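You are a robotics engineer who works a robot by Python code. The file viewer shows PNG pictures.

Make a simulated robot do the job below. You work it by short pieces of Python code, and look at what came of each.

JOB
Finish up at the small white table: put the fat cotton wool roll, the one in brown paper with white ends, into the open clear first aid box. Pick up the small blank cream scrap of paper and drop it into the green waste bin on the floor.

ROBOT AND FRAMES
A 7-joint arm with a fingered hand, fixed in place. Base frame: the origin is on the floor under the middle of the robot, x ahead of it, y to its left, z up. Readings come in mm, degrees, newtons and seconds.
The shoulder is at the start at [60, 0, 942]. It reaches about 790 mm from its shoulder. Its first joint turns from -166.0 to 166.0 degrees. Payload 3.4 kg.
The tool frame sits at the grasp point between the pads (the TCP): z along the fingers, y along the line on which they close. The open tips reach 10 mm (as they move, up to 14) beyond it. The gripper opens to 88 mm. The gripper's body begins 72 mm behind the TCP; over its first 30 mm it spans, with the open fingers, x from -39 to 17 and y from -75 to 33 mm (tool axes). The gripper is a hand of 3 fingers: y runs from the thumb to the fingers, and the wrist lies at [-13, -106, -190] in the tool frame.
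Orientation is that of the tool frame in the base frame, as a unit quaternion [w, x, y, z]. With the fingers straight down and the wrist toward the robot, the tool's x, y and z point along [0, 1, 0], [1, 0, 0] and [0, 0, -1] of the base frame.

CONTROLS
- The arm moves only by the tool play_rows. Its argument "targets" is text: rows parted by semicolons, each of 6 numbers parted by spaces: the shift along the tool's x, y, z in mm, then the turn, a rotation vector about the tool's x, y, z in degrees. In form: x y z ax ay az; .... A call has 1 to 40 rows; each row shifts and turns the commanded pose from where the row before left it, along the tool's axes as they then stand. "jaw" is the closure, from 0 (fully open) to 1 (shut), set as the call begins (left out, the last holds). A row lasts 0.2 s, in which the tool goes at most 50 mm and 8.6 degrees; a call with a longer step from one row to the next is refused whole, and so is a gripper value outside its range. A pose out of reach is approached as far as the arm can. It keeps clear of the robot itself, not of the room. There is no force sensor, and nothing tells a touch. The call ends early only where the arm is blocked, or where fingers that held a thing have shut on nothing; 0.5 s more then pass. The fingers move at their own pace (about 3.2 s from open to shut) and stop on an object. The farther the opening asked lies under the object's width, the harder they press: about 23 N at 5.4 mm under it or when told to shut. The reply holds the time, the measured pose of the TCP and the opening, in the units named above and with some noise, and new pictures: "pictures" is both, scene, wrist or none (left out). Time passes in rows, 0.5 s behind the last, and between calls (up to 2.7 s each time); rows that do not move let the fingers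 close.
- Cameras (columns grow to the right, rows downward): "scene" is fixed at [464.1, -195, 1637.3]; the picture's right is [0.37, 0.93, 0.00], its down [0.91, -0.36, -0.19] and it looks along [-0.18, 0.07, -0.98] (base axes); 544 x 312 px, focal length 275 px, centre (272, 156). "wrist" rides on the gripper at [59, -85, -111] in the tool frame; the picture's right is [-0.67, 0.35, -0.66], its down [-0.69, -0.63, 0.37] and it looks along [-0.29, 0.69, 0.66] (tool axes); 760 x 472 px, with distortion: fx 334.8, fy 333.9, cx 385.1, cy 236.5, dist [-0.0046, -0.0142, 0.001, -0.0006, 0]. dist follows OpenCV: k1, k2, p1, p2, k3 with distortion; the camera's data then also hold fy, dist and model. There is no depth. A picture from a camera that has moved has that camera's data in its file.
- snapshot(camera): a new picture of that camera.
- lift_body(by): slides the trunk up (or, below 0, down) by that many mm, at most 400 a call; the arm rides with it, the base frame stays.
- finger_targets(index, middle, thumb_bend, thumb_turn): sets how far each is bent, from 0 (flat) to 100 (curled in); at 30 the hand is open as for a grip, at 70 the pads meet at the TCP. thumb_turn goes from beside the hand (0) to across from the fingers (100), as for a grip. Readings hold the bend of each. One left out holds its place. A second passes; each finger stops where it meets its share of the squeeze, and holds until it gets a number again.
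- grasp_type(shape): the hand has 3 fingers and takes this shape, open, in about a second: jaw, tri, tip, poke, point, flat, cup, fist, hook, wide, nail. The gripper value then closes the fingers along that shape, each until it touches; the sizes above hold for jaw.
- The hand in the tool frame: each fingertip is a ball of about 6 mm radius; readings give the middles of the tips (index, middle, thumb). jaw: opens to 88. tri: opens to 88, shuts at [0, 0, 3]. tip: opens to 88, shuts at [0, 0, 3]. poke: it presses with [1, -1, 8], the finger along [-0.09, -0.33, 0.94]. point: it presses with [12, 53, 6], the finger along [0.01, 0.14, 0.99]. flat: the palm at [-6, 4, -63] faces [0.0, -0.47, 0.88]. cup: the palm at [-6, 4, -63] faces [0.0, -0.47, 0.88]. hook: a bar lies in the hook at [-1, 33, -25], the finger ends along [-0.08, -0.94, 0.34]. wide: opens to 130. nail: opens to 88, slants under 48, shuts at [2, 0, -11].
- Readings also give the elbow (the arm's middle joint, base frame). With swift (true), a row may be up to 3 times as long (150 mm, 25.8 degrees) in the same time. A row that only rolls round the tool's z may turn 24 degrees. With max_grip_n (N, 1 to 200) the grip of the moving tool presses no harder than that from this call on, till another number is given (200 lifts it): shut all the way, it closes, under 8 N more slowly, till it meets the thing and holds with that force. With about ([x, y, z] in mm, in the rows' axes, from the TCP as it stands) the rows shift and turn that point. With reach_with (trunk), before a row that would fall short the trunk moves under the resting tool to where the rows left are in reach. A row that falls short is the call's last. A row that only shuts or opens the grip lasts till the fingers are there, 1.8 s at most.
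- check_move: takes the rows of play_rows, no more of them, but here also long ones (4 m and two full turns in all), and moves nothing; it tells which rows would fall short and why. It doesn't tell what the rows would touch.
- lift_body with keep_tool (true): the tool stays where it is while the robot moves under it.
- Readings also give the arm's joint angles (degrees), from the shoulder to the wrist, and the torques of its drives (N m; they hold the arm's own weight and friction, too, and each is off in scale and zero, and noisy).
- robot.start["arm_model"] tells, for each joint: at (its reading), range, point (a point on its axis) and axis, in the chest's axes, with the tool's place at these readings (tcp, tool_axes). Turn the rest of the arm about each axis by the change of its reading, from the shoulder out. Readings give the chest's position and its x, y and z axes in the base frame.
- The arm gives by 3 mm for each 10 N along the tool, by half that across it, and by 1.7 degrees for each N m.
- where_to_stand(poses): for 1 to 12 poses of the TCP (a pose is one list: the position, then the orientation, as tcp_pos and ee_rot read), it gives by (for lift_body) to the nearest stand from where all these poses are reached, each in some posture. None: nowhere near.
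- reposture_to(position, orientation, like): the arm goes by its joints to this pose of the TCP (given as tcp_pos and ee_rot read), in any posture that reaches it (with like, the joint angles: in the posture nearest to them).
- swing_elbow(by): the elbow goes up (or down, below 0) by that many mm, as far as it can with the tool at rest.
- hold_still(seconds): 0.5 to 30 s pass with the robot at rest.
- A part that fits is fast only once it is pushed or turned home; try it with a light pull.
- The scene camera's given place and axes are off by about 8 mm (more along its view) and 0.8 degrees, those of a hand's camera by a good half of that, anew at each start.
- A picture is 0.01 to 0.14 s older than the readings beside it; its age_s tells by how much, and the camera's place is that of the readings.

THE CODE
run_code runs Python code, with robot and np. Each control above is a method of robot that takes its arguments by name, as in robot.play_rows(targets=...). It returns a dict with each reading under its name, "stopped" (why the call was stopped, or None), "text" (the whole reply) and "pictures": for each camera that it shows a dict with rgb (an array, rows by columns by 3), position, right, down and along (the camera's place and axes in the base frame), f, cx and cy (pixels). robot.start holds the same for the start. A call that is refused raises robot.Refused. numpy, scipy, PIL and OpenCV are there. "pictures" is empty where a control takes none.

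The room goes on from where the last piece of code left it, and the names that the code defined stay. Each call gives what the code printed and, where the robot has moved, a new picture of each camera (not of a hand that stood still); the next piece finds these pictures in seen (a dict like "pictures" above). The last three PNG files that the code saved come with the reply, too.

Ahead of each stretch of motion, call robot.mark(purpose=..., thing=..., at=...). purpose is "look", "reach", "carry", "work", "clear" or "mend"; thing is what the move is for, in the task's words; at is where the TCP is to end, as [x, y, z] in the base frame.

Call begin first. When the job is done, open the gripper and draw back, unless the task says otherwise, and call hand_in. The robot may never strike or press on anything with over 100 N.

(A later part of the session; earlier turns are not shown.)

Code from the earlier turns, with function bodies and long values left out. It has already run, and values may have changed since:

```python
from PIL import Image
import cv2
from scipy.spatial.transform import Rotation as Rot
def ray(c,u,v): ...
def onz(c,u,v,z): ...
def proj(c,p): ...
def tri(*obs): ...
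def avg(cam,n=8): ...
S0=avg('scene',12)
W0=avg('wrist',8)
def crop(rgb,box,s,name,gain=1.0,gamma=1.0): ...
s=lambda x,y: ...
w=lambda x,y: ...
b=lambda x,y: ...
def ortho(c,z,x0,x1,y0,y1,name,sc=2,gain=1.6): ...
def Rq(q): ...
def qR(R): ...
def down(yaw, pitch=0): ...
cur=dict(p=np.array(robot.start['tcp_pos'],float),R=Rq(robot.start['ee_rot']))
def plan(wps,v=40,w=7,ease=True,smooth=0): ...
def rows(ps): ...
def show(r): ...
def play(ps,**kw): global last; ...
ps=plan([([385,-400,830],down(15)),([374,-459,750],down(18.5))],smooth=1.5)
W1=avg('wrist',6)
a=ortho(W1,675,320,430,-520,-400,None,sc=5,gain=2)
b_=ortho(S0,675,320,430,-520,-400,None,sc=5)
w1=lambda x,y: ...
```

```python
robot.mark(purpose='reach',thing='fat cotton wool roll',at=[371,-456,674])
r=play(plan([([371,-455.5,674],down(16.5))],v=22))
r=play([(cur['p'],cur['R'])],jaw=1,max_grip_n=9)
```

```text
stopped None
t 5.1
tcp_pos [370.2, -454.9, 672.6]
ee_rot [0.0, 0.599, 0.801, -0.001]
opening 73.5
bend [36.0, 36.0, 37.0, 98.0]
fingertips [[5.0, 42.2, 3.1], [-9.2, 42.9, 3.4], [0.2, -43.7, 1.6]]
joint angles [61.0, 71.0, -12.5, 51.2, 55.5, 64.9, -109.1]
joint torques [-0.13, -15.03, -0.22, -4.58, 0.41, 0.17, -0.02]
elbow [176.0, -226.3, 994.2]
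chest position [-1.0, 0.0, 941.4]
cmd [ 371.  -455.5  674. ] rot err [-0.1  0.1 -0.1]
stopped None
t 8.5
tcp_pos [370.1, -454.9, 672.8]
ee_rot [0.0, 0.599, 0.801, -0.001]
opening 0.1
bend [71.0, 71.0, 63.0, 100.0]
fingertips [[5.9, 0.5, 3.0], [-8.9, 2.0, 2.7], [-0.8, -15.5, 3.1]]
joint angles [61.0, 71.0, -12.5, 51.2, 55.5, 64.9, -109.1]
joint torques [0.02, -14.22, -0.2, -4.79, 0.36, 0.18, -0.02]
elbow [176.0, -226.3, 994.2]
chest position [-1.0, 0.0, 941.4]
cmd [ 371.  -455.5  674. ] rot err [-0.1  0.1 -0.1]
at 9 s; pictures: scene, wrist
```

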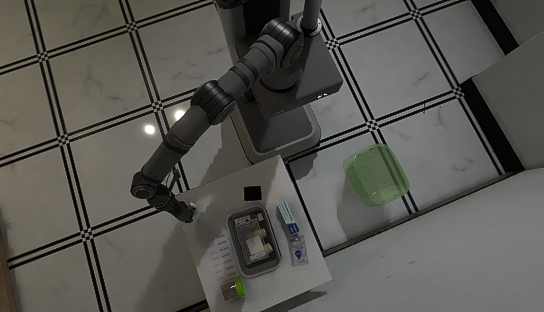

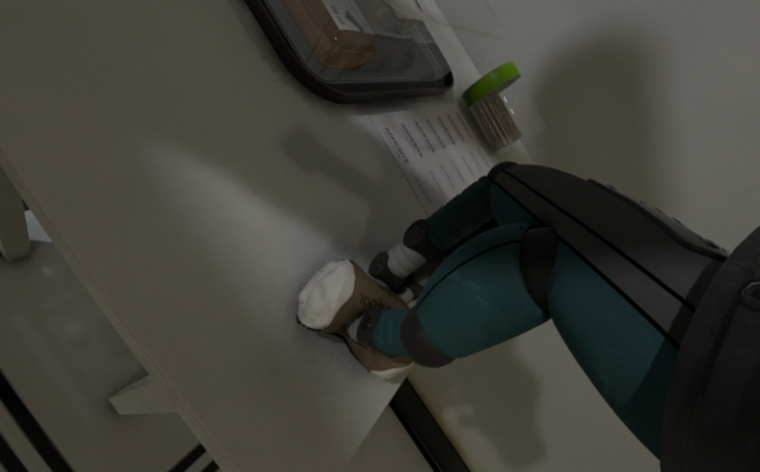

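```python
W2=avg('wrist',6)
crop(W2['rgb'],(270,200,480,400),5,'a.png',2.2)
print(last['text'])
```

```text
t: 8.5
tcp_pos: [370.1, -454.9, 672.8]
ee_rot: [0.0, 0.599, 0.801, -0.001]
opening: 0.1
shape: jaw
bend: [71.0, 71.0, 63.0, 100.0]
fingertips: [[5.9, 0.5, 3.0], [-8.9, 2.0, 2.7], [-0.8, -15.5, 3.1]]
joint angles: [61.0, 71.0, -12.5, 51.2, 55.5, 64.9, -109.1]
joint torques: [0.02, -14.22, -0.2, -4.79, 0.36, 0.18, -0.02]
elbow: [176.0, -226.3, 994.2]
joints allow a turn about the tool's z of: [80.0, -10.0]
trunk travel left (down, up): [-415.0, 175.0]
chest position: [-1.0, 0.0, 941.4]
chest axes: [[1.0, 0.0, 0.0004], [0.0, 1.0, 0.0004], [-0.0004, -0.0004, 1.0]]
at 12 s; pictures: a.png
```

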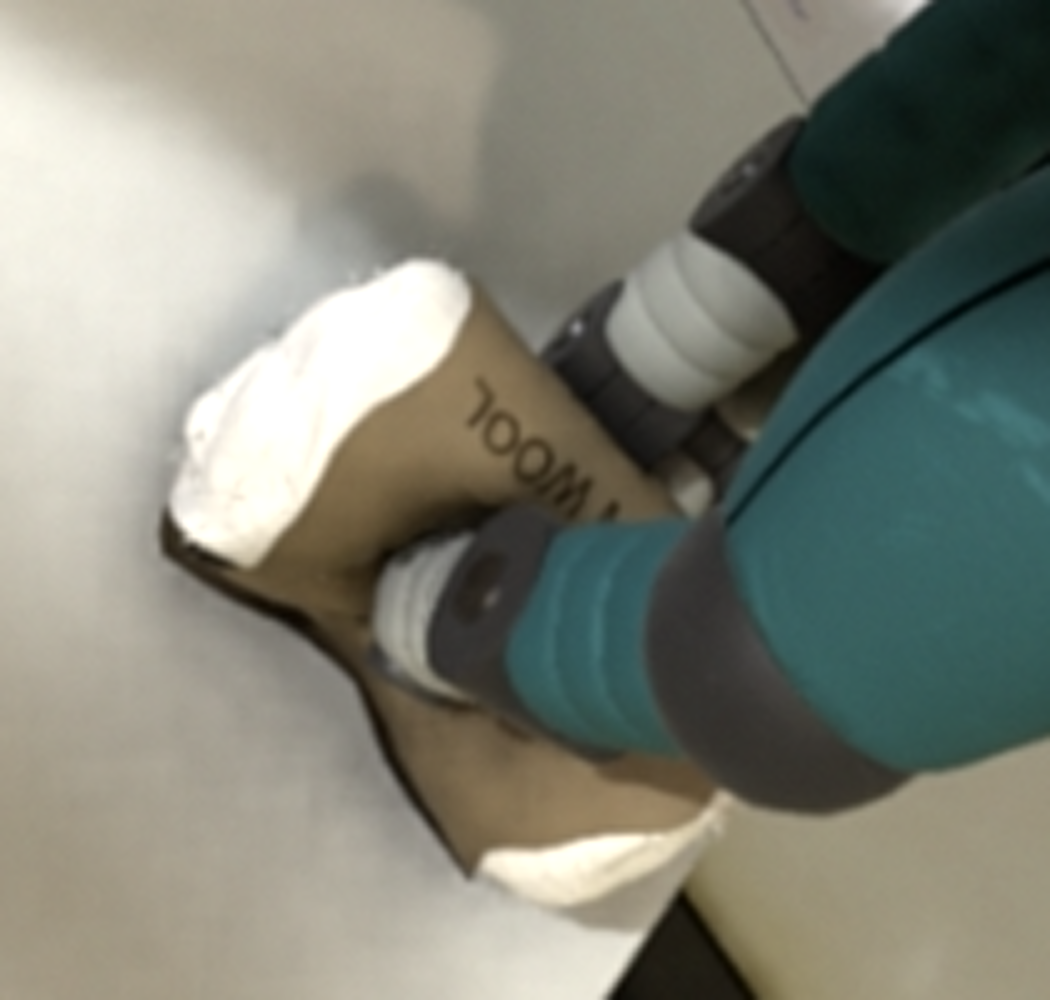

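```python
robot.mark(purpose='carry',thing='fat cotton wool roll',at=[510,-290,712])
ps=plan([([371,-455.5,690],None)],v=8,ease=False)
p0=dict(cur);cur['p'],cur['R']=ps[-1]
ps+=plan([([375,-450,780],down(14)),([495,-305,780],down(0)),([510,-290,755],down(0))],v=32,smooth=1.2)
cur.update(p0)
r=play(ps,jaw=0.85)
W3=avg('wrist',6);S3=avg('scene',4)
crop(W3['rgb'],(150,100,550,472),3,'a.png',2)
crop(S3['rgb'],(170,170,320,312),7,'b.png',1.6)
```

```text
stopped None
t 15.0
tcp_pos [508.5, -288.5, 753.1]
ee_rot [-0.003, 0.707, 0.707, 0.0]
opening 10.0
bend [65.0, 66.0, 67.0, 100.0]
fingertips [[4.6, 12.4, 2.5], [-8.7, 10.8, 2.8], [-0.1, -9.5, 2.9]]
joint angles [32.9, 41.8, -11.2, 88.4, 60.3, 35.0, -86.0]
joint torques [0.04, -11.89, -0.07, -4.88, 0.39, -0.06, -0.05]
elbow [226.6, -116.5, 1113.2]
chest position [-0.4, 0.4, 942.7]
cmd [ 510. -290.  755.] rot err [0.2 0.2 0. ]
at 15 s; pictures: scene, wrist, a.png, b.png
```

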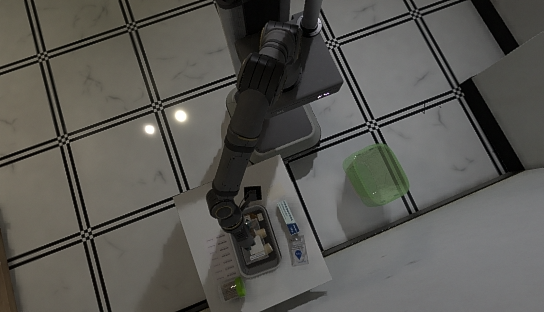

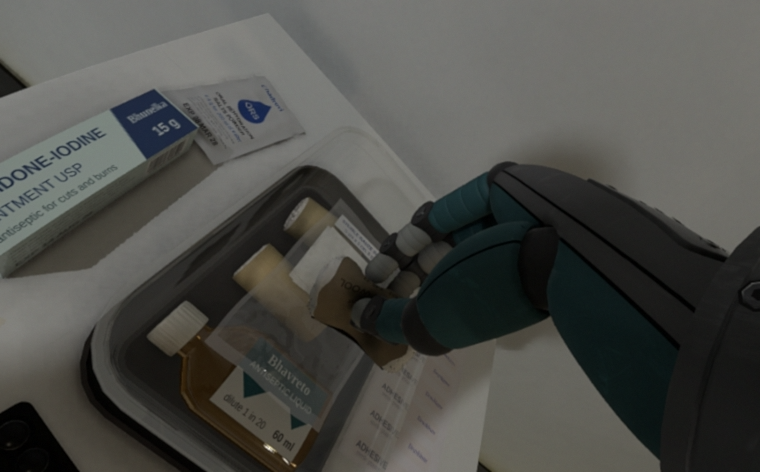

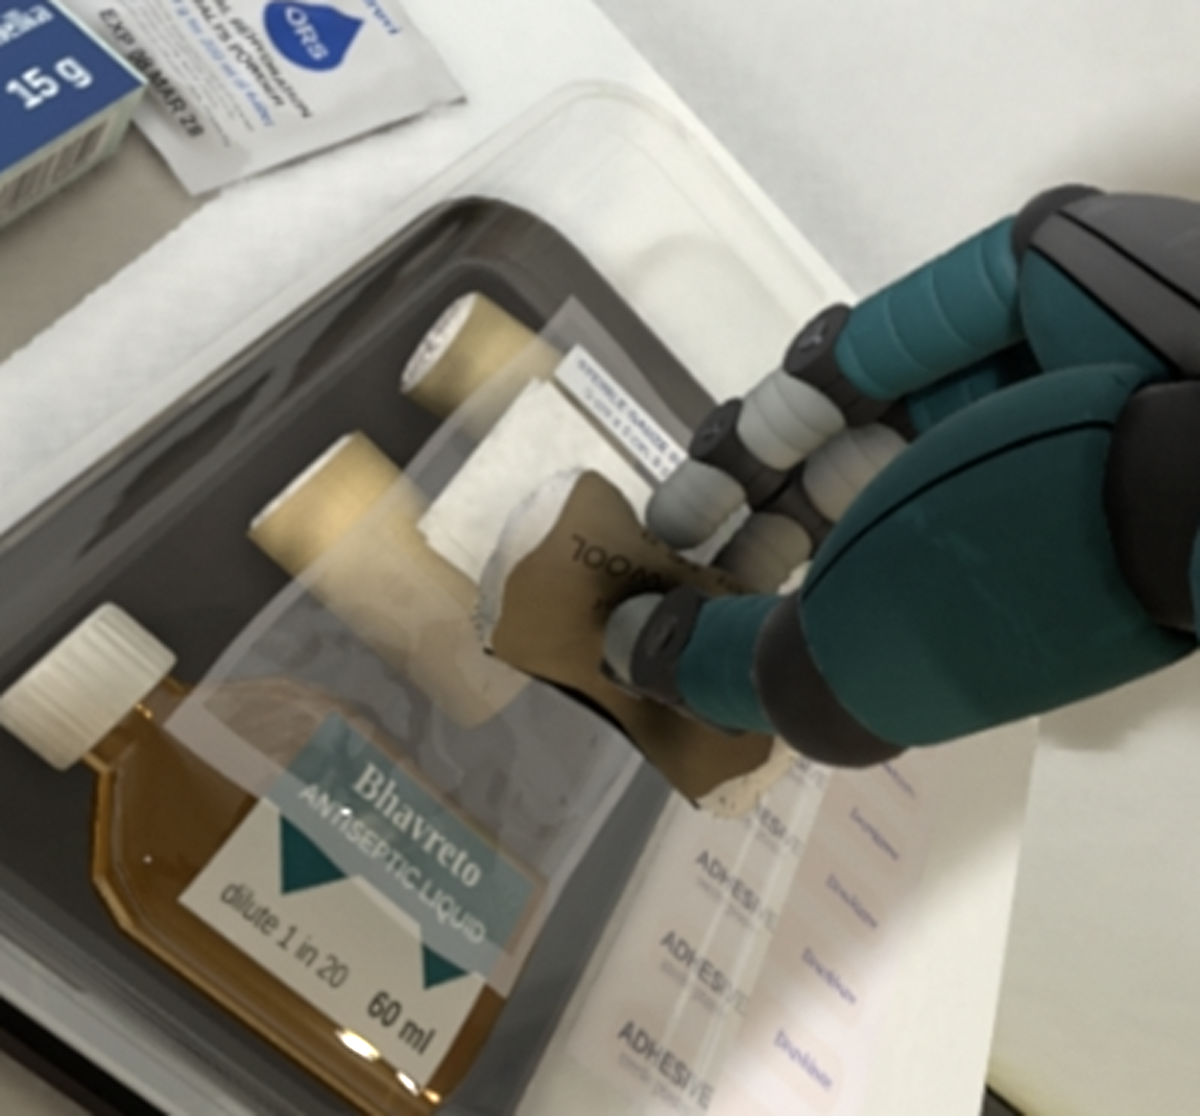

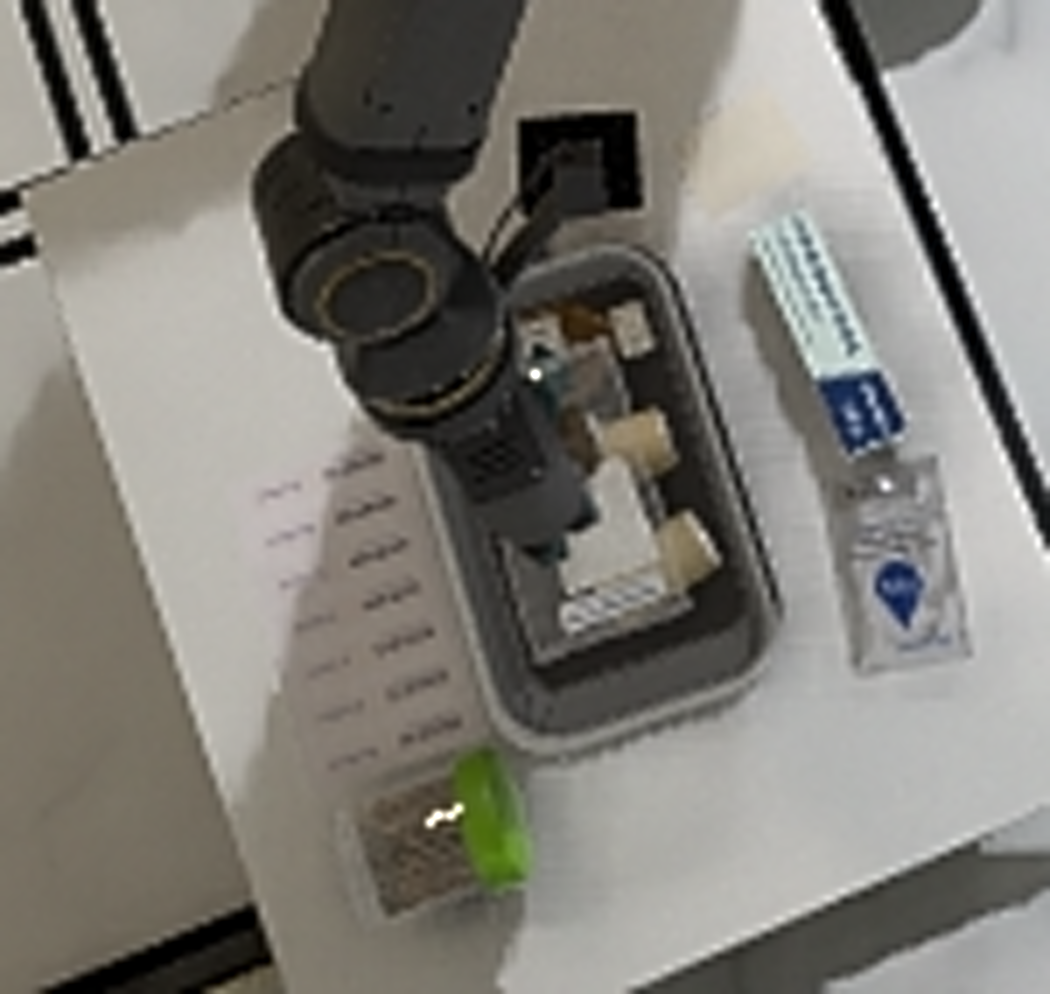

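```python
robot.mark(purpose='carry',thing='fat cotton wool roll',at=[508,-292,716])
r=play(plan([([508,-292,717],down(0))],v=14))
robot.mark(purpose='clear',thing='fat cotton wool roll',at=[508,-292,717])
r=play([(cur['p'],cur['R'])],jaw=0.42)
W4=avg('wrist',4)
crop(W4['rgb'],(150,100,550,472),3,'a.png',2)
```

```text
stopped None
t 16.8
tcp_pos [509.6, -292.6, 717.6]
ee_rot [-0.002, 0.707, 0.707, 0.0]
opening 10.0
bend [65.0, 66.0, 67.0, 100.0]
fingertips [[4.6, 12.4, 2.5], [-8.7, 10.8, 2.8], [-0.1, -9.5, 2.9]]
joint angles [35.8, 46.5, -8.0, 87.7, 64.0, 32.0, -92.0]
joint torques [0.2, -11.14, 0.28, -4.06, 0.25, 0.07, -0.05]
elbow [232.5, -128.5, 1096.4]
chest position [-0.5, 0.3, 942.7]
cmd [ 508. -292.  717.] rot err [0.2 0.2 0. ]
stopped None
t 18.0
tcp_pos [508.4, -291.8, 717.3]
ee_rot [-0.002, 0.707, 0.707, 0.0]
opening 52.9
bend [46.0, 47.0, 45.0, 100.0]
fingertips [[4.8, 32.1, 4.6], [-8.7, 31.7, 3.8], [0.1, -31.6, 2.8]]
joint angles [35.8, 46.6, -7.9, 87.7, 64.0, 31.9, -92.0]
joint torques [0.0, -12.67, -0.12, -4.68, 0.28, 0.05, -0.01]
elbow [232.5, -128.5, 1096.4]
chest position [-0.5, 0.4, 942.7]
cmd [ 508. -292.  717.] rot err [0.2 0.2 0. ]
at 18 s; pictures: scene, wrist, a.png
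```

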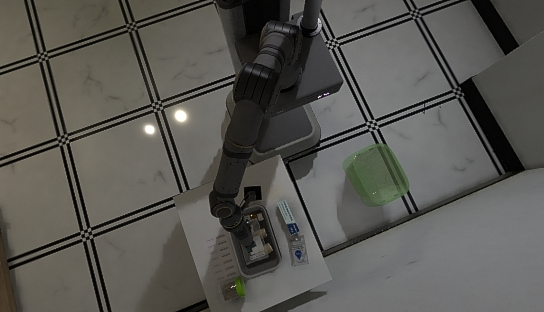

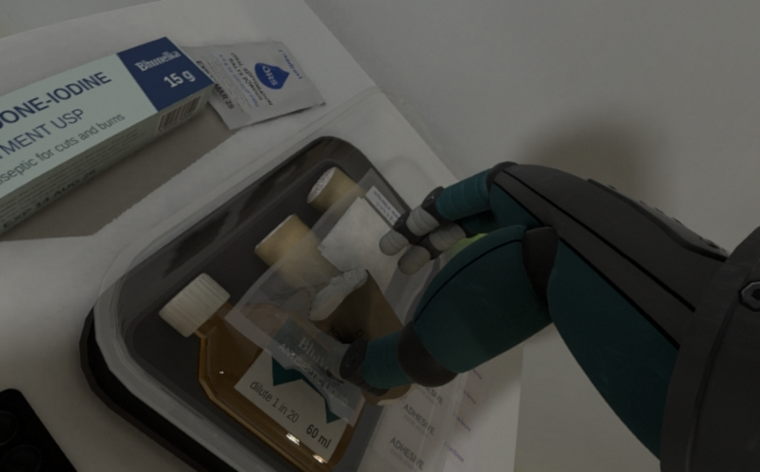

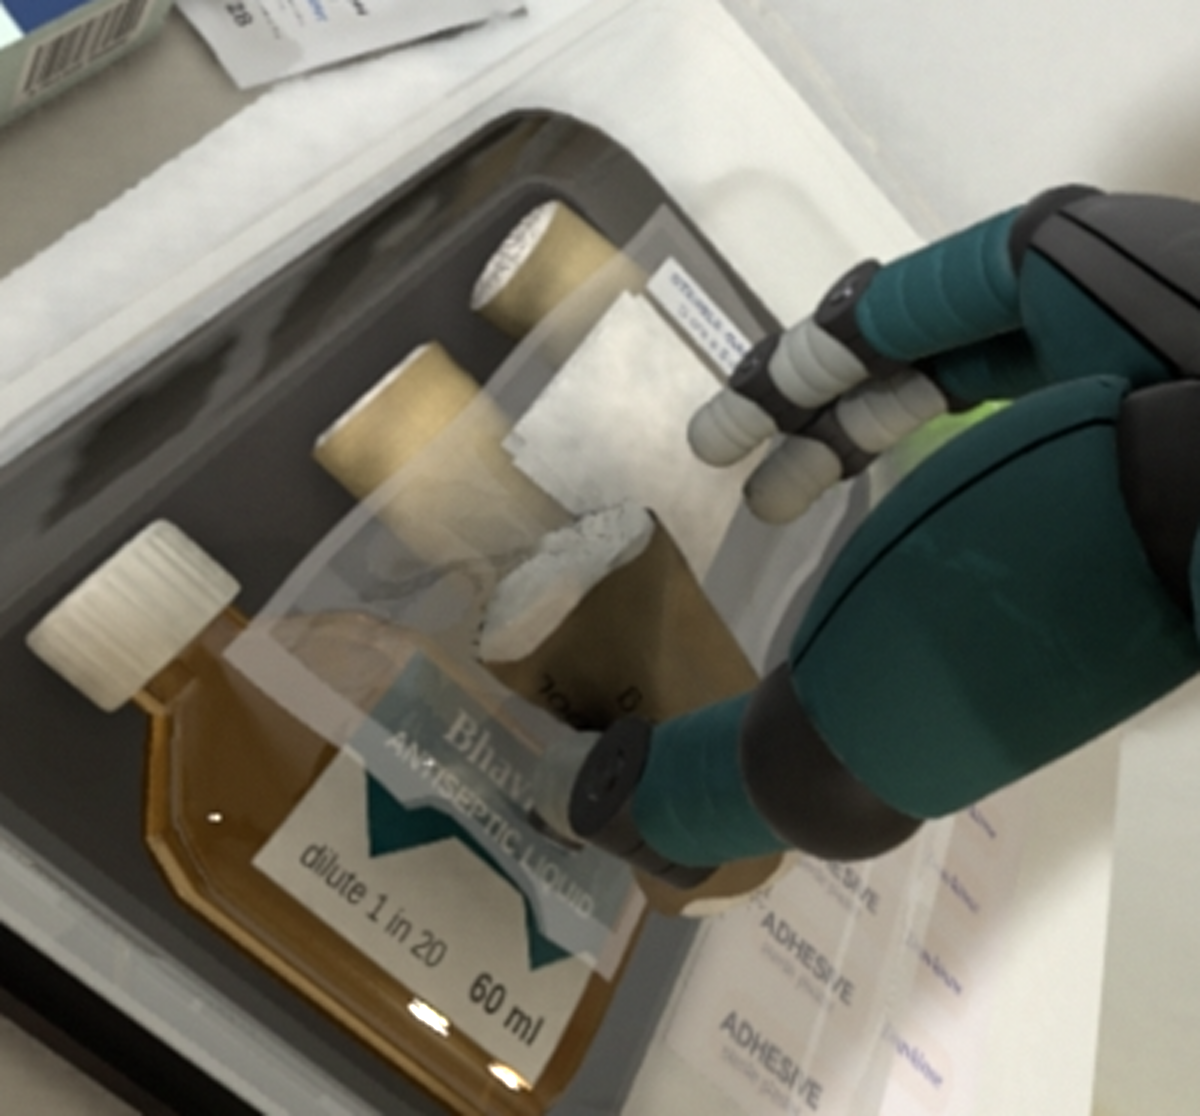

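```python
W4b=avg('wrist',10);S4=avg('scene',8)
crop(W4b['rgb'],(270,240,450,430),6,'a.png',2.5,0.8)
crop(S4['rgb'],(220,200,290,280),12,'b.png',1.8)
crop(W3['rgb'],(270,240,450,430),6,'c.png',2.5,0.8)
```

```text
at 18 s; pictures: a.png, b.png, c.png
```

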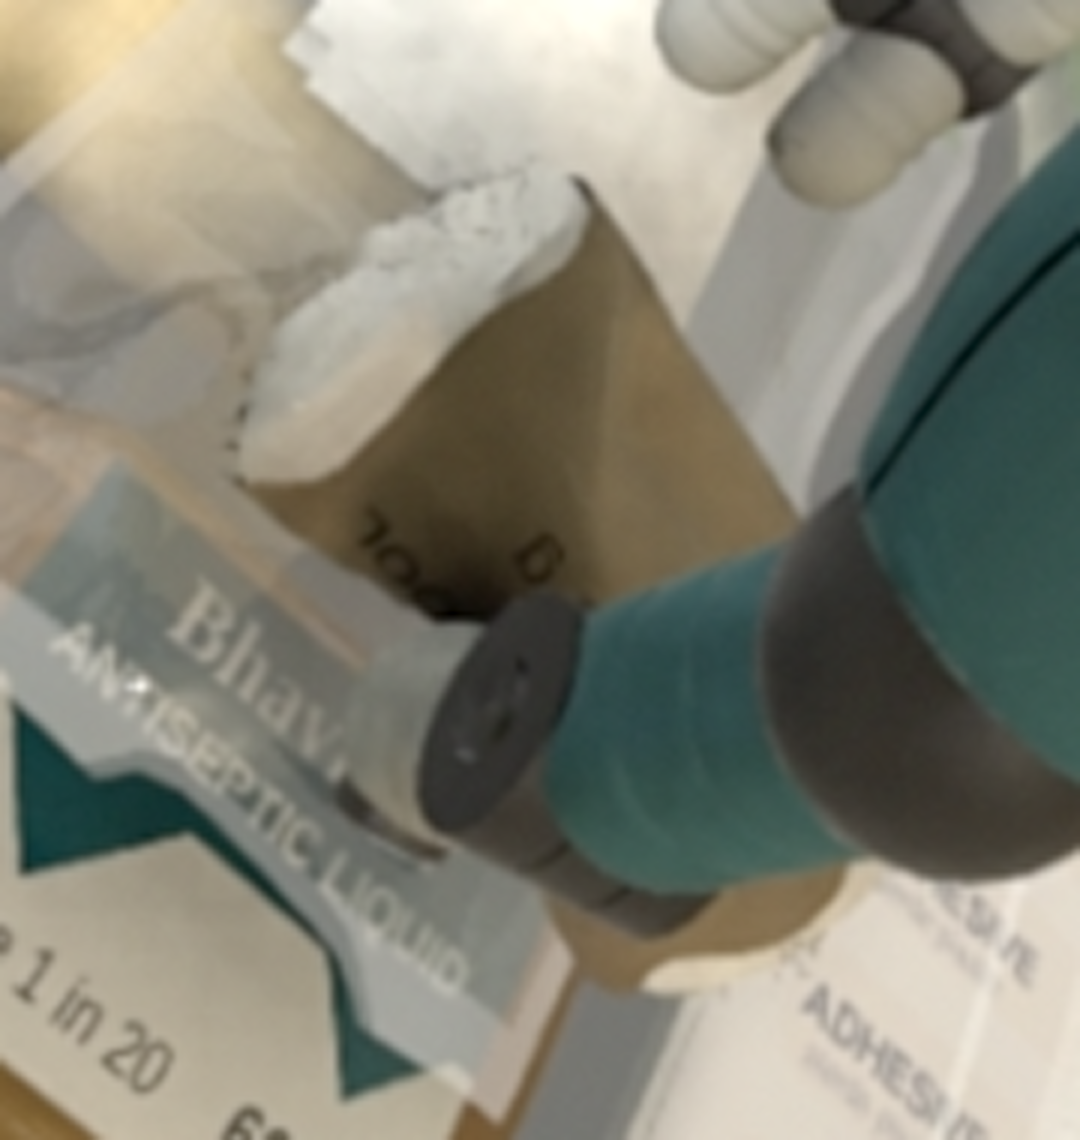

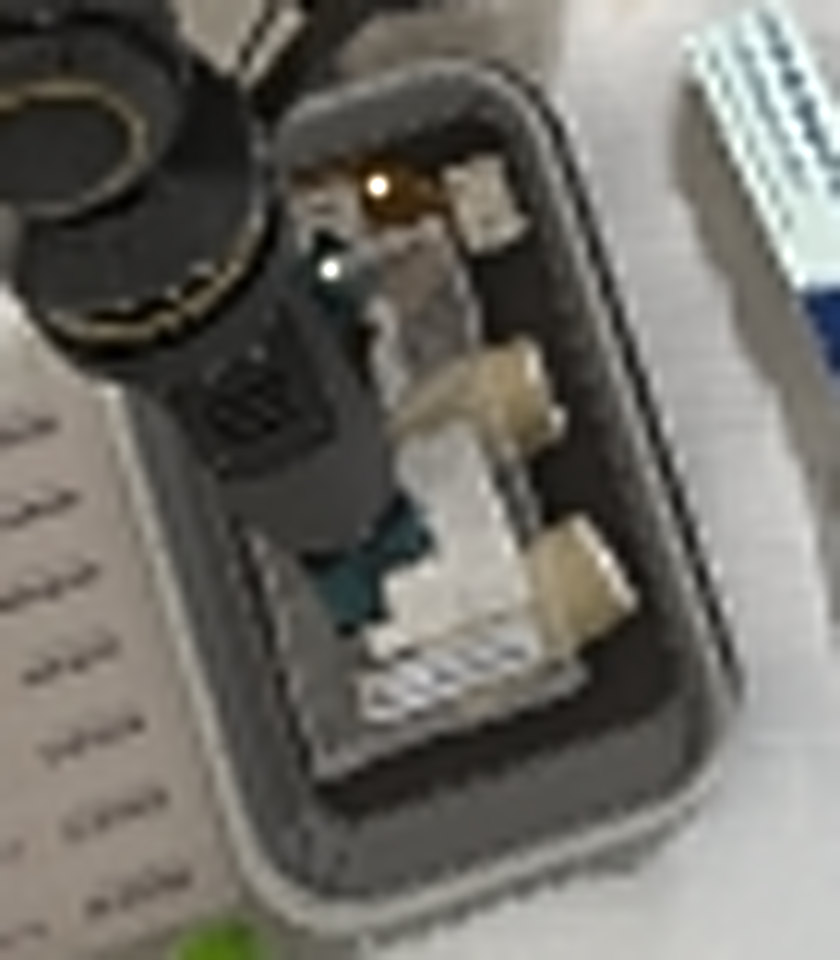

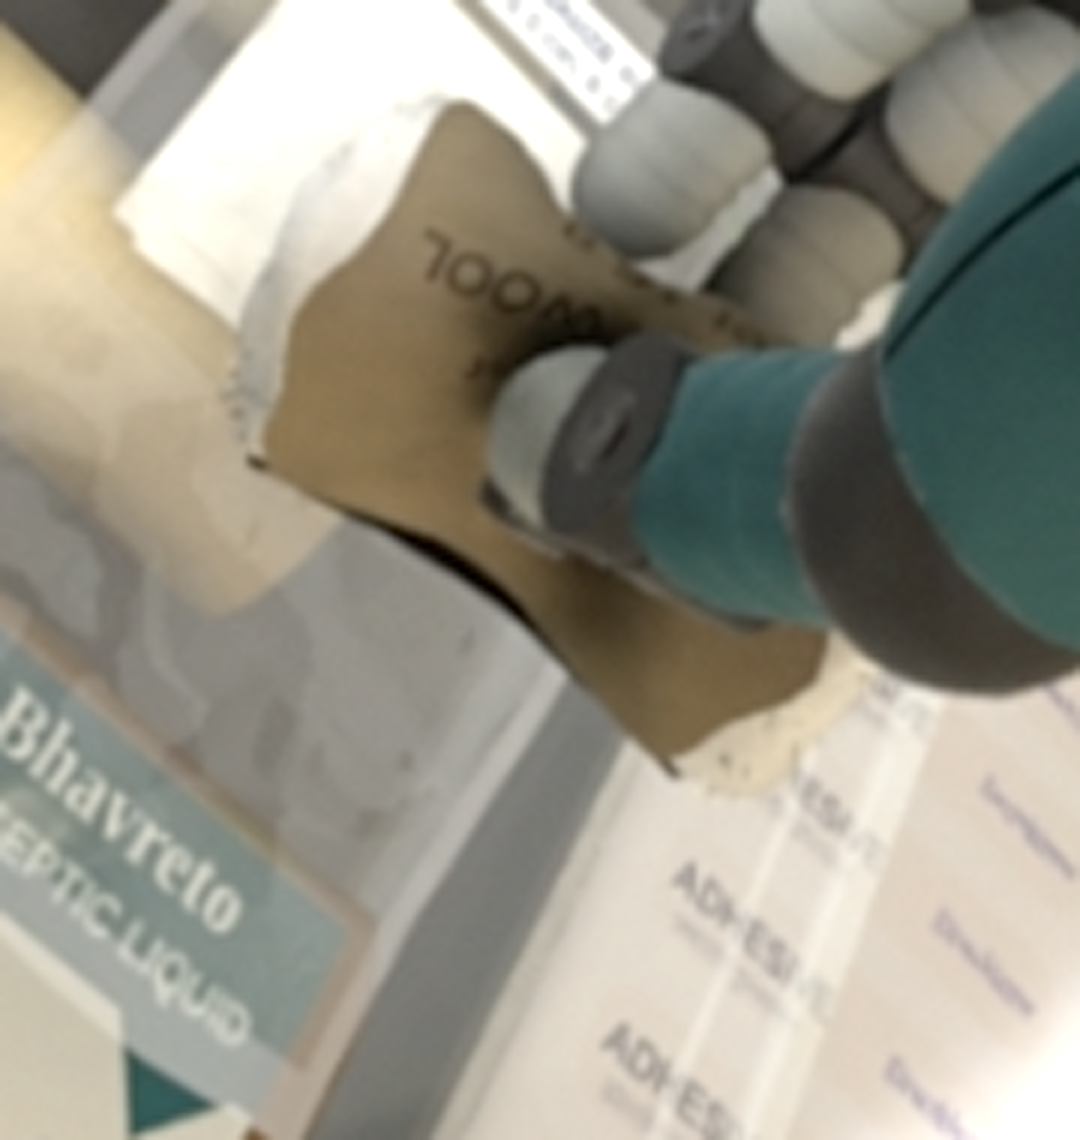

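```python
robot.mark(purpose='clear',thing='fat cotton wool roll',at=[498,-282,780])
r=play(plan([([505,-292,745],down(0)),([498,-282,780],down(-8))],v=22,smooth=.6))
W5=avg('wrist',6)
crop(W5['rgb'],(150,100,550,472),3,'a.png',2)
```

```text
stopped None
t 19.5
tcp_pos [496.5, -282.1, 778.4]
ee_rot [0.001, 0.757, 0.654, 0.002]
opening 53.0
bend [46.0, 47.0, 45.0, 100.0]
fingertips [[4.8, 32.1, 4.6], [-8.7, 31.7, 3.8], [-0.2, -32.8, 3.1]]
joint angles [28.4, 34.1, -14.9, 96.4, 60.5, 30.2, -78.8]
joint torques [-0.4, -11.59, -0.71, -4.84, 0.19, -0.04, 0.02]
elbow [207.1, -90.9, 1139.6]
chest position [-0.5, 0.1, 940.7]
cmd [ 498. -282.  780.] rot err [ 0.1 -0.2 -0.4]
at 20 s; pictures: scene, wrist, a.png
```

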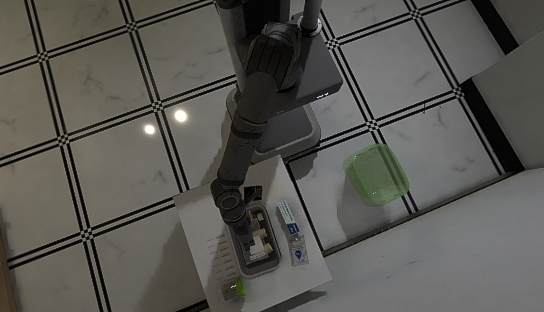

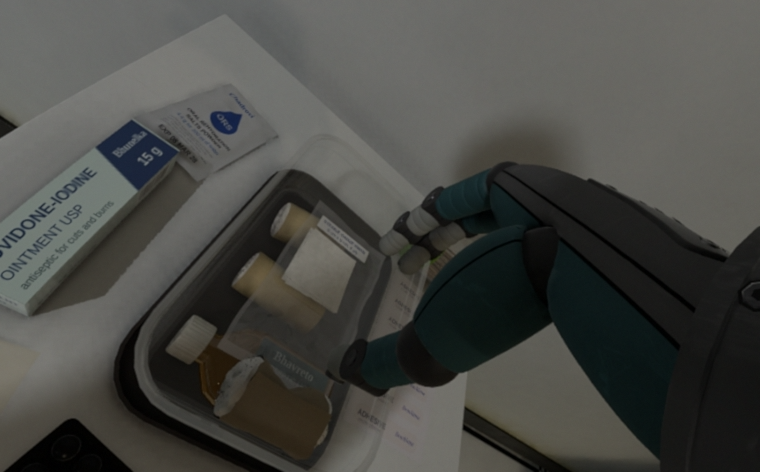

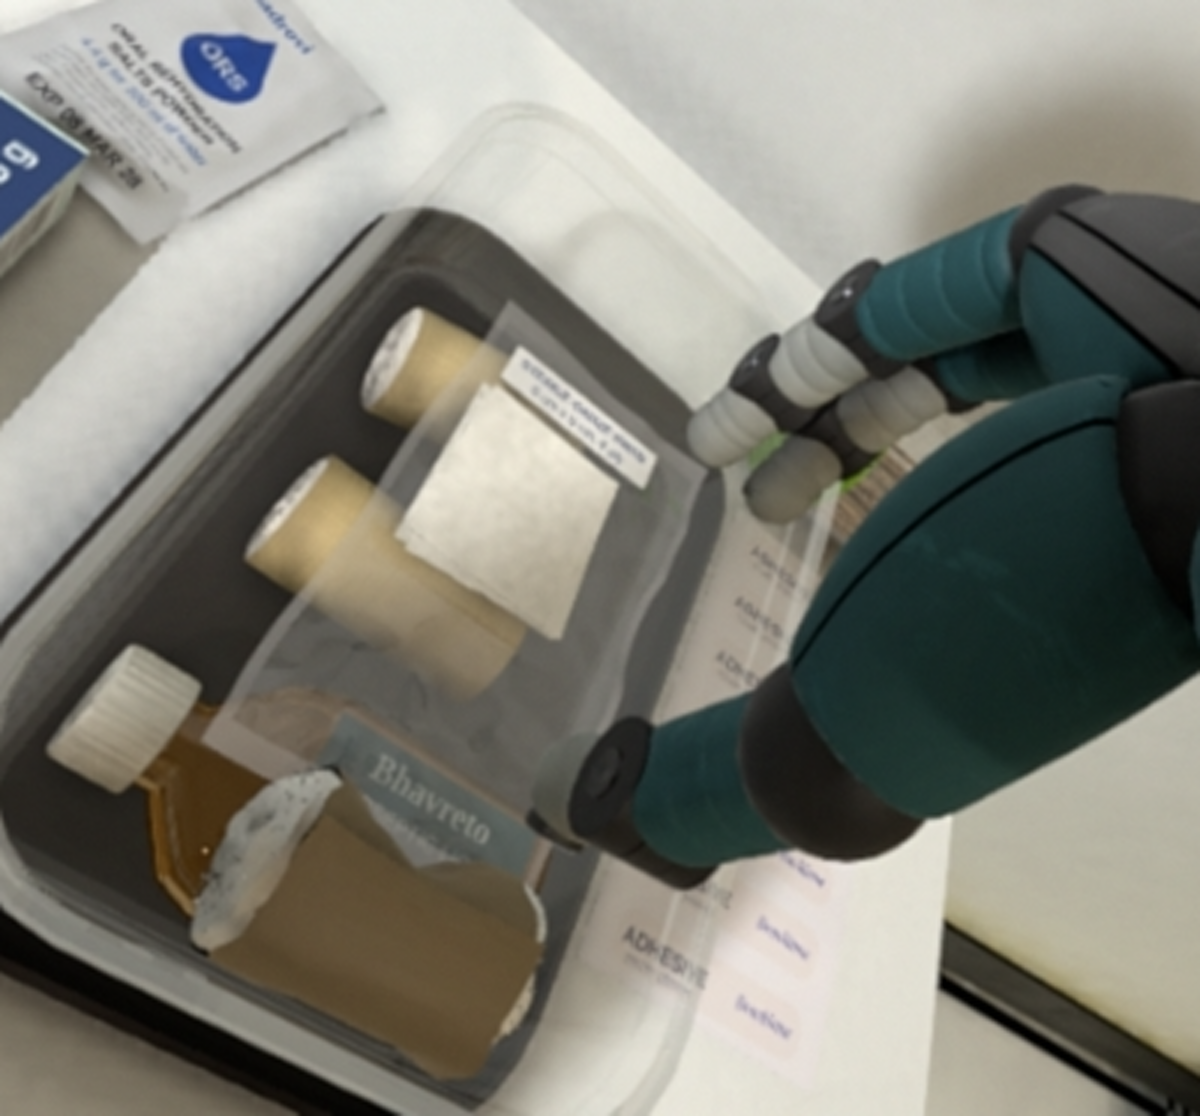

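```python
ps=plan([([425,-175,775],down(-66)),([415,-158.5,705],down(-82))],v=32,w=7.5,smooth=1.2)
c=robot.check_move(targets=rows(ps+[(np.array([415,-158.5,660.]),down(-82))]))['text'];print(c)
if c.startswith('every row'):
    robot.mark(purpose='reach',thing='cream scrap of paper',at=[416,-158,663])
    r=play(ps,jaw=0.63)
    W6=avg('wrist',8);S6=avg('scene',6)
    crop(W6['rgb'],(0,0,760,472),2,'a.png',2)
    ortho(W6,655,350,480,-240,-80,'b.png',sc=6,gain=2)
    crop(S6['rgb'],(170,170,320,312),7,'c.png',1.6)
```

```text
every row is in reach
fingertips at the last pose, as now bent (base frame): [[424.0, -189.0, 656.0], [410.0, -190.0, 656.0], [411.0, -125.0, 657.0]]
stopped None
t 22.4
tcp_pos [414.3, -156.2, 703.4]
ee_rot [0.002, 0.998, 0.068, 0.001]
opening 31.6
bend [56.0, 55.0, 57.0, 100.0]
fingertips [[4.2, 21.8, 2.9], [-9.6, 22.6, 4.2], [0.1, -23.5, 3.4]]
joint angles [-54.0, 67.8, -71.4, 123.0, 56.3, 29.6, 36.6]
joint torques [0.3, -7.22, -4.77, -1.69, -0.06, -0.37, 0.03]
elbow [232.0, 178.4, 1029.2]
chest position [-0.3, 0.8, 941.4]
cmd [ 415.  -158.5  705. ] rot err [-0.2 -0.1 -0.2]
at 22 s; pictures: scene, wrist, a.png, b.png, c.png
```

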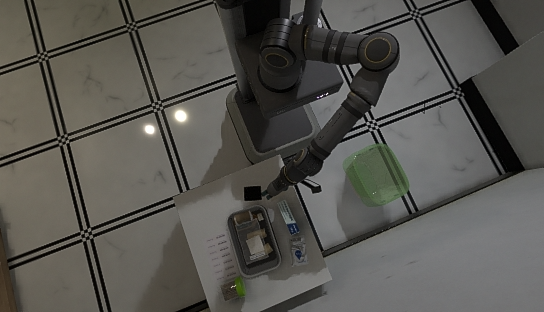

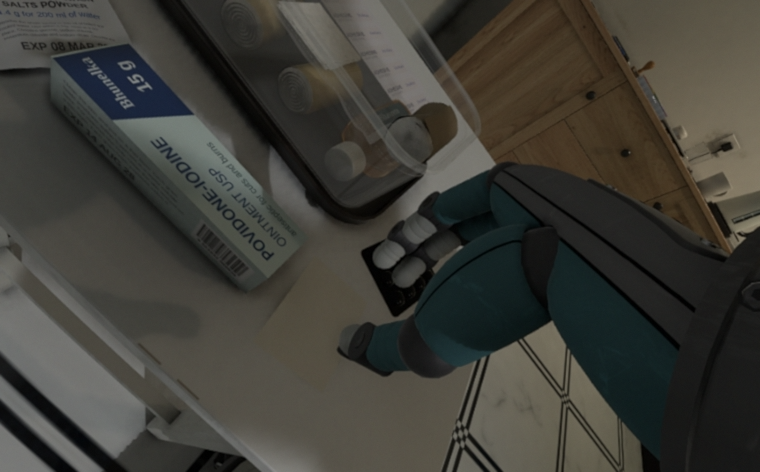

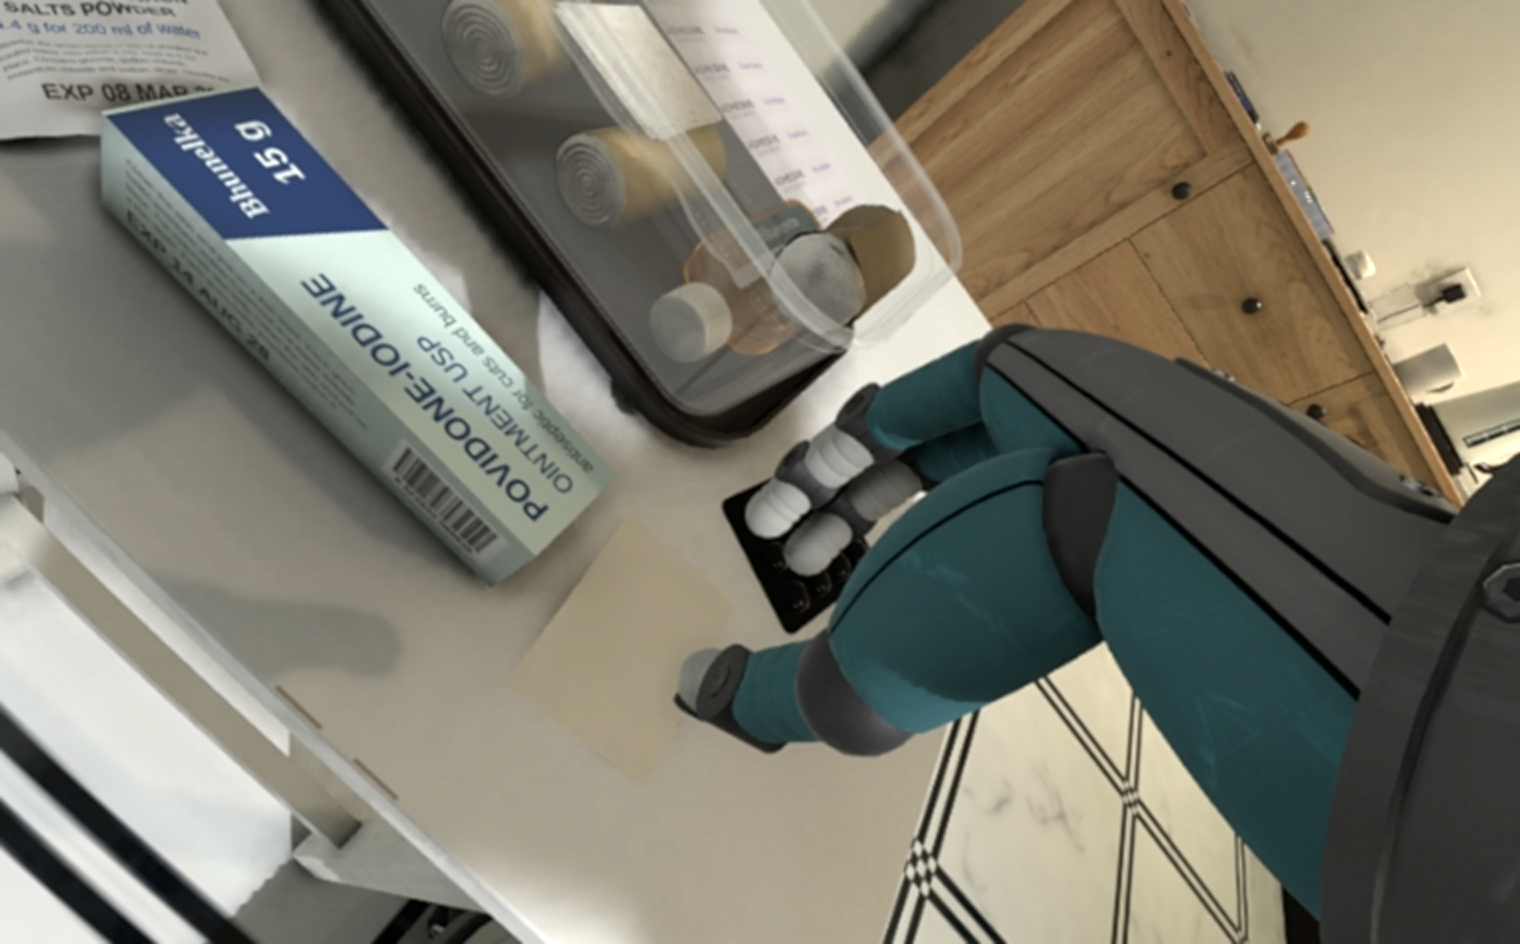

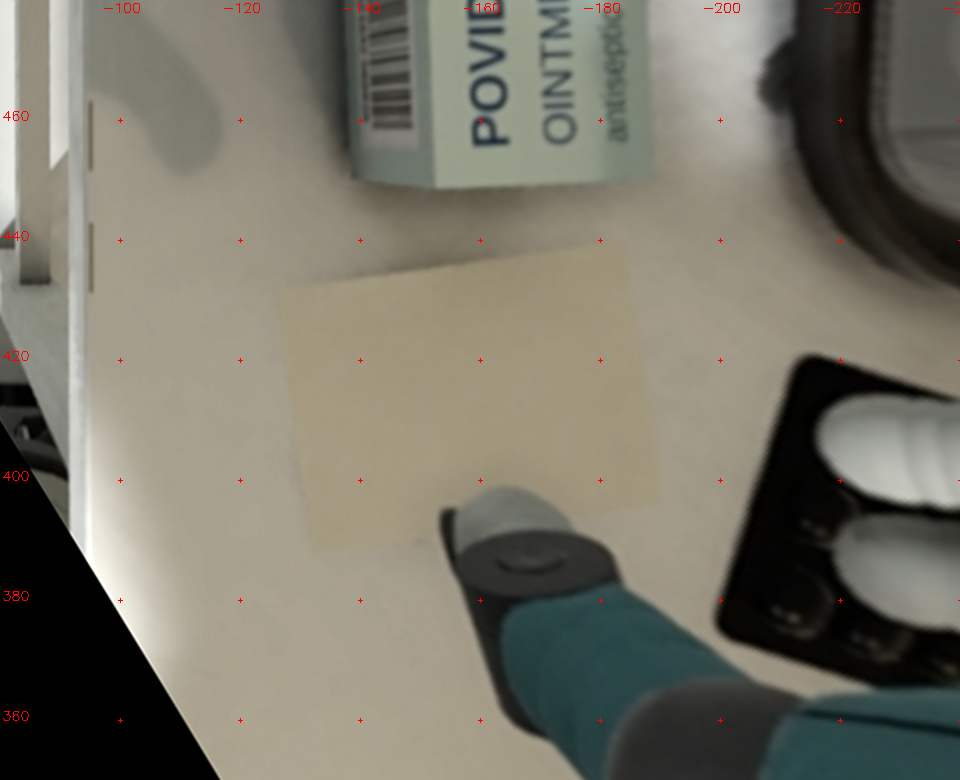

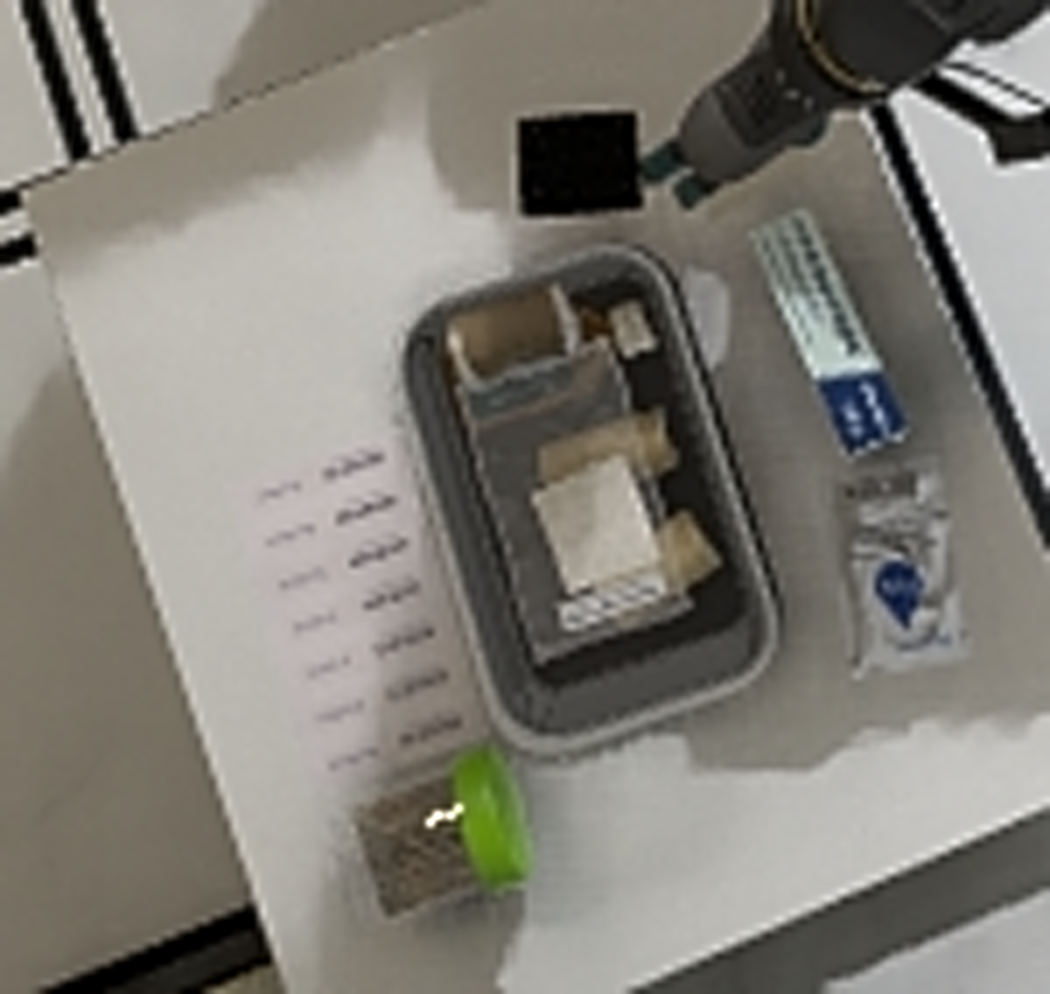

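```python
from scipy.optimize import least_squares
views=[W0,W1,W2,W3,W4b,W5,W6]
def patch(c,p,h,sc=3):
    a=ortho(c,p[2],p[0]-h,p[0]+h,p[1]-h,p[1]+h,None,sc=sc,gain=2) if False else None
    g=np.arange(-h*sc,h*sc+1)/sc;X,Y=np.meshgrid(p[0]+g,p[1]+g,indexing='ij')
    uv=proj(c,np.stack([X.ravel(),Y.ravel(),np.full(X.size,p[2])],1)).astype(np.float32)
    return cv2.remap(np.array(c['rgb'],np.float32).mean(2),uv[:,0].reshape(X.shape),uv[:,1].reshape(X.shape),cv2.INTER_LINEAR)
def inside(c,p,m=15):
    u,v=proj(c,p)[0];return m<u<760-m and m<v<472-m and (np.array(p)-c['position'])@c['along']>30
seeds=[]
for x in (465,485,505,525,540,555): seeds.append(([x,-153,678],6))
for p in ([420,-214,655],[375,-200,655]): seeds.append((p,6))
seeds.append(([403,-274,655],1));seeds.append(([440,-95,655],6));seeds.append(([455,-95,655],6))
for p in ([638,-168,658],[615,-160,658],[592,-160,657]): seeds.append((p,5))
for x in (482,504,526): seeds.append(([x,-385,655.5],1))
for p in ([527,-268,690],[592,-272,690],[590,-315,690]): seeds.append((p,5))
obs=[];pts=[]
for p,ref in seeds:
    T=cv2.GaussianBlur(patch(views[ref],p,10),(0,0),1.5);o=[]
    for i,c in enumerate(views):
        if not inside(c,p): continue
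        m=cv2.matchTemplate(cv2.GaussianBlur(patch(c,p,18),(0,0),1.5),T,cv2.TM_CCOEFF_NORMED)
        _,mx,_,l=cv2.minMaxLoc(m)
        if mx>.8: o.append((i,proj(c,[p[0]+(l[1]-24)/3,p[1]+(l[0]-24)/3,p[2]])[0]))
    if len(o)>1:
        obs+=[(len(pts),i,uv) for i,uv in o];pts.append(p)
for a,b_ in zip([(177,440),(366,526),(281,692),(76,603)],[(276,289),(627,240),(662,500),(315,550)]):
    p=[480-b_[1]/6,-80-b_[0]/6,655];obs+=[(len(pts),0,np.array(w(*a)[1:])),(len(pts),6,proj(W6,p)[0])];pts.append(p)
pts=np.array(pts,float)
def corr(c,h):
    M=np.array([c['right'],c['down'],c['along']]).T;M2=M@Rot.from_rotvec(np.radians(h[3:])).as_matrix()
    d=dict(c);d['position']=c['position']+M@h[:3];d['right'],d['down'],d['along']=M2.T;return d
def res(x):
    h=x[:6];e=x[6:48].reshape(7,6);P=x[48:].reshape(-1,3);cs=[corr(c,h+e[i]) for i,c in enumerate(views)]
    return np.r_[np.concatenate([(proj(cs[i],P[j])[0]-uv)/.5 for j,i,uv in obs]),h/[3,3,3,.4,.4,.4],(e/[.4,.4,.4,.08,.08,.08]).ravel()]
sol=least_squares(res,np.r_[np.zeros(48),pts.ravel()],loss='soft_l1')
HE=sol.x[:6];sd=np.sqrt(np.diag(np.linalg.inv(sol.jac.T@sol.jac)))
print(HE.round(2).tolist(),sd[:6],np.abs(sol.fun).max())
for j,p in enumerate(sol.x[48:].reshape(-1,3)): print(pts[j],p,sd[48+3*j:51+3*j],[i for k,i,_ in obs if k==j])
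```

```text
[-0.44, 0.02, -0.43, -0.35, -0.14, 0.17] [2.1 1.3 2.1 0.1 0.2 0.1] 20.683913663370845
[ 465. -153.  678.] [ 465.  -151.6  678.2] [0.6 0.9 3.4] [0, 6]
[ 485. -153.  678.] [ 484.9 -151.8  678.1] [0.6 0.6 3.1] [0, 5, 6]
[ 505. -153.  678.] [ 505.  -151.9  678.1] [0.5 0.5 3.1] [0, 3, 4, 5, 6]
[ 525. -153.  678.] [ 524.9 -152.   678. ] [0.5 0.5 3.1] [0, 3, 4, 5, 6]
[ 540. -153.  678.] [ 540.  -152.2  678.1] [0.6 0.5 3.1] [0, 3, 4, 5, 6]
[ 555. -153.  678.] [ 555.1 -152.3  678.1] [0.6 0.5 3.1] [0, 3, 4, 5, 6]
[ 420. -214.  655.] [ 418.8 -215.5  651.2] [0.6 0.7 3.2] [0, 5, 6]
[ 638. -168.  658.] [ 640.8 -167.7  654.5] [1.4 0.8 3.4] [0, 3, 4, 5]
[ 615. -160.  658.] [ 617.6 -159.4  654.4] [1.2 0.7 3.3] [0, 3, 4, 5]
[ 592. -160.  657.] [ 594.7 -159.5  653.3] [0.8 0.7 3.2] [0, 3, 4, 5, 6]
[ 482.  -385.   655.5] [ 463.8 -395.7  664.9] [3.2 1.1 3.8] [1, 2]
[ 504.  -385.   655.5] [ 501.7 -385.3  655.4] [0.7 0.7 3.1] [0, 1, 2, 3, 4, 6]
[ 526.  -385.   655.5] [ 524.  -385.6  654.5] [0.8 0.7 3.2] [1, 2, 3, 6]
[ 527. -268.  690.] [ 528.1 -268.8  686. ] [0.6 0.6 3.1] [1, 3, 4, 5, 6]
[ 592. -272.  690.] [ 590.6 -272.   690.7] [2.2 0.9 3.8] [0, 3, 4, 5]
[ 590. -315.  690.] [ 549.8 -289.2  732.4] [3.9 2.  5.4] [3, 5]
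[ 431.8 -126.   655. ] [ 431.1 -126.4  649.9] [0.7 0.8 3.4] [0, 6]
[ 440.  -184.5  655. ] [ 439.5 -184.6  652.5] [0.6 1.  3.4] [0, 6]
[ 396.7 -190.3  655. ] [ 395.2 -191.2  651.4] [0.7 0.9 3.3] [0, 6]
[ 388.3 -132.5  655. ] [ 387.6 -131.7  652.9] [0.7 0.7 3.3] [0, 6]
at 22 s; pictures: none, as the robot has not moved
```

```python
AM=robot.start['arm_model']
def jac(q):
    pts=np.array(AM['point'],float);ax=np.array(AM['axis'],float);t=np.array(AM['tcp'],float)
    for i in range(7):
        R=Rot.from_rotvec(ax[i]*np.radians(q[i]-AM['at'][i]))
        t=pts[i]+R.apply(t-pts[i])
        if i<6: pts[i+1:]=pts[i]+R.apply(pts[i+1:]-pts[i]);ax[i+1:]=R.apply(ax[i+1:])
    return np.cross(ax,(t-pts)/1000)
r6=last
robot.mark(purpose='reach',thing='cream scrap of paper',at=[415,-159,661])
r=play([(np.array([415,-159.3,z]),down(-82)) for z in (698,686,675,668,664,661.5)])
print('torque per 10N up',(-10*jac(r['joint angles'])[:,2]).round(2).tolist())
W7=avg('wrist',6)
crop(W7['rgb'],(260,200,480,400),5,'a.png',2.2)
```

```text
stopped None
t 24.1
tcp_pos [414.6, -157.9, 659.7]
ee_rot [0.001, 0.998, 0.069, 0.002]
opening 31.6
bend [56.0, 55.0, 57.0, 100.0]
fingertips [[4.2, 21.8, 2.9], [-9.0, 22.2, 4.1], [0.1, -23.5, 3.4]]
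joint angles [-49.6, 70.6, -63.5, 120.8, 60.1, 24.1, 36.9]
joint torques [-0.42, -8.61, -5.09, -0.85, -0.14, -0.34, -0.02]
elbow [249.1, 173.3, 1012.7]
chest position [-0.3, 0.8, 941.4]
cmd [ 415.  -159.3  661.5] rot err [-0.1 -0.2 -0.1]
torque per 10N up [0.0, 1.1, 3.52, 0.39, 0.16, 0.91, -0.08]
at 24 s; pictures: scene, wrist, a.png
```

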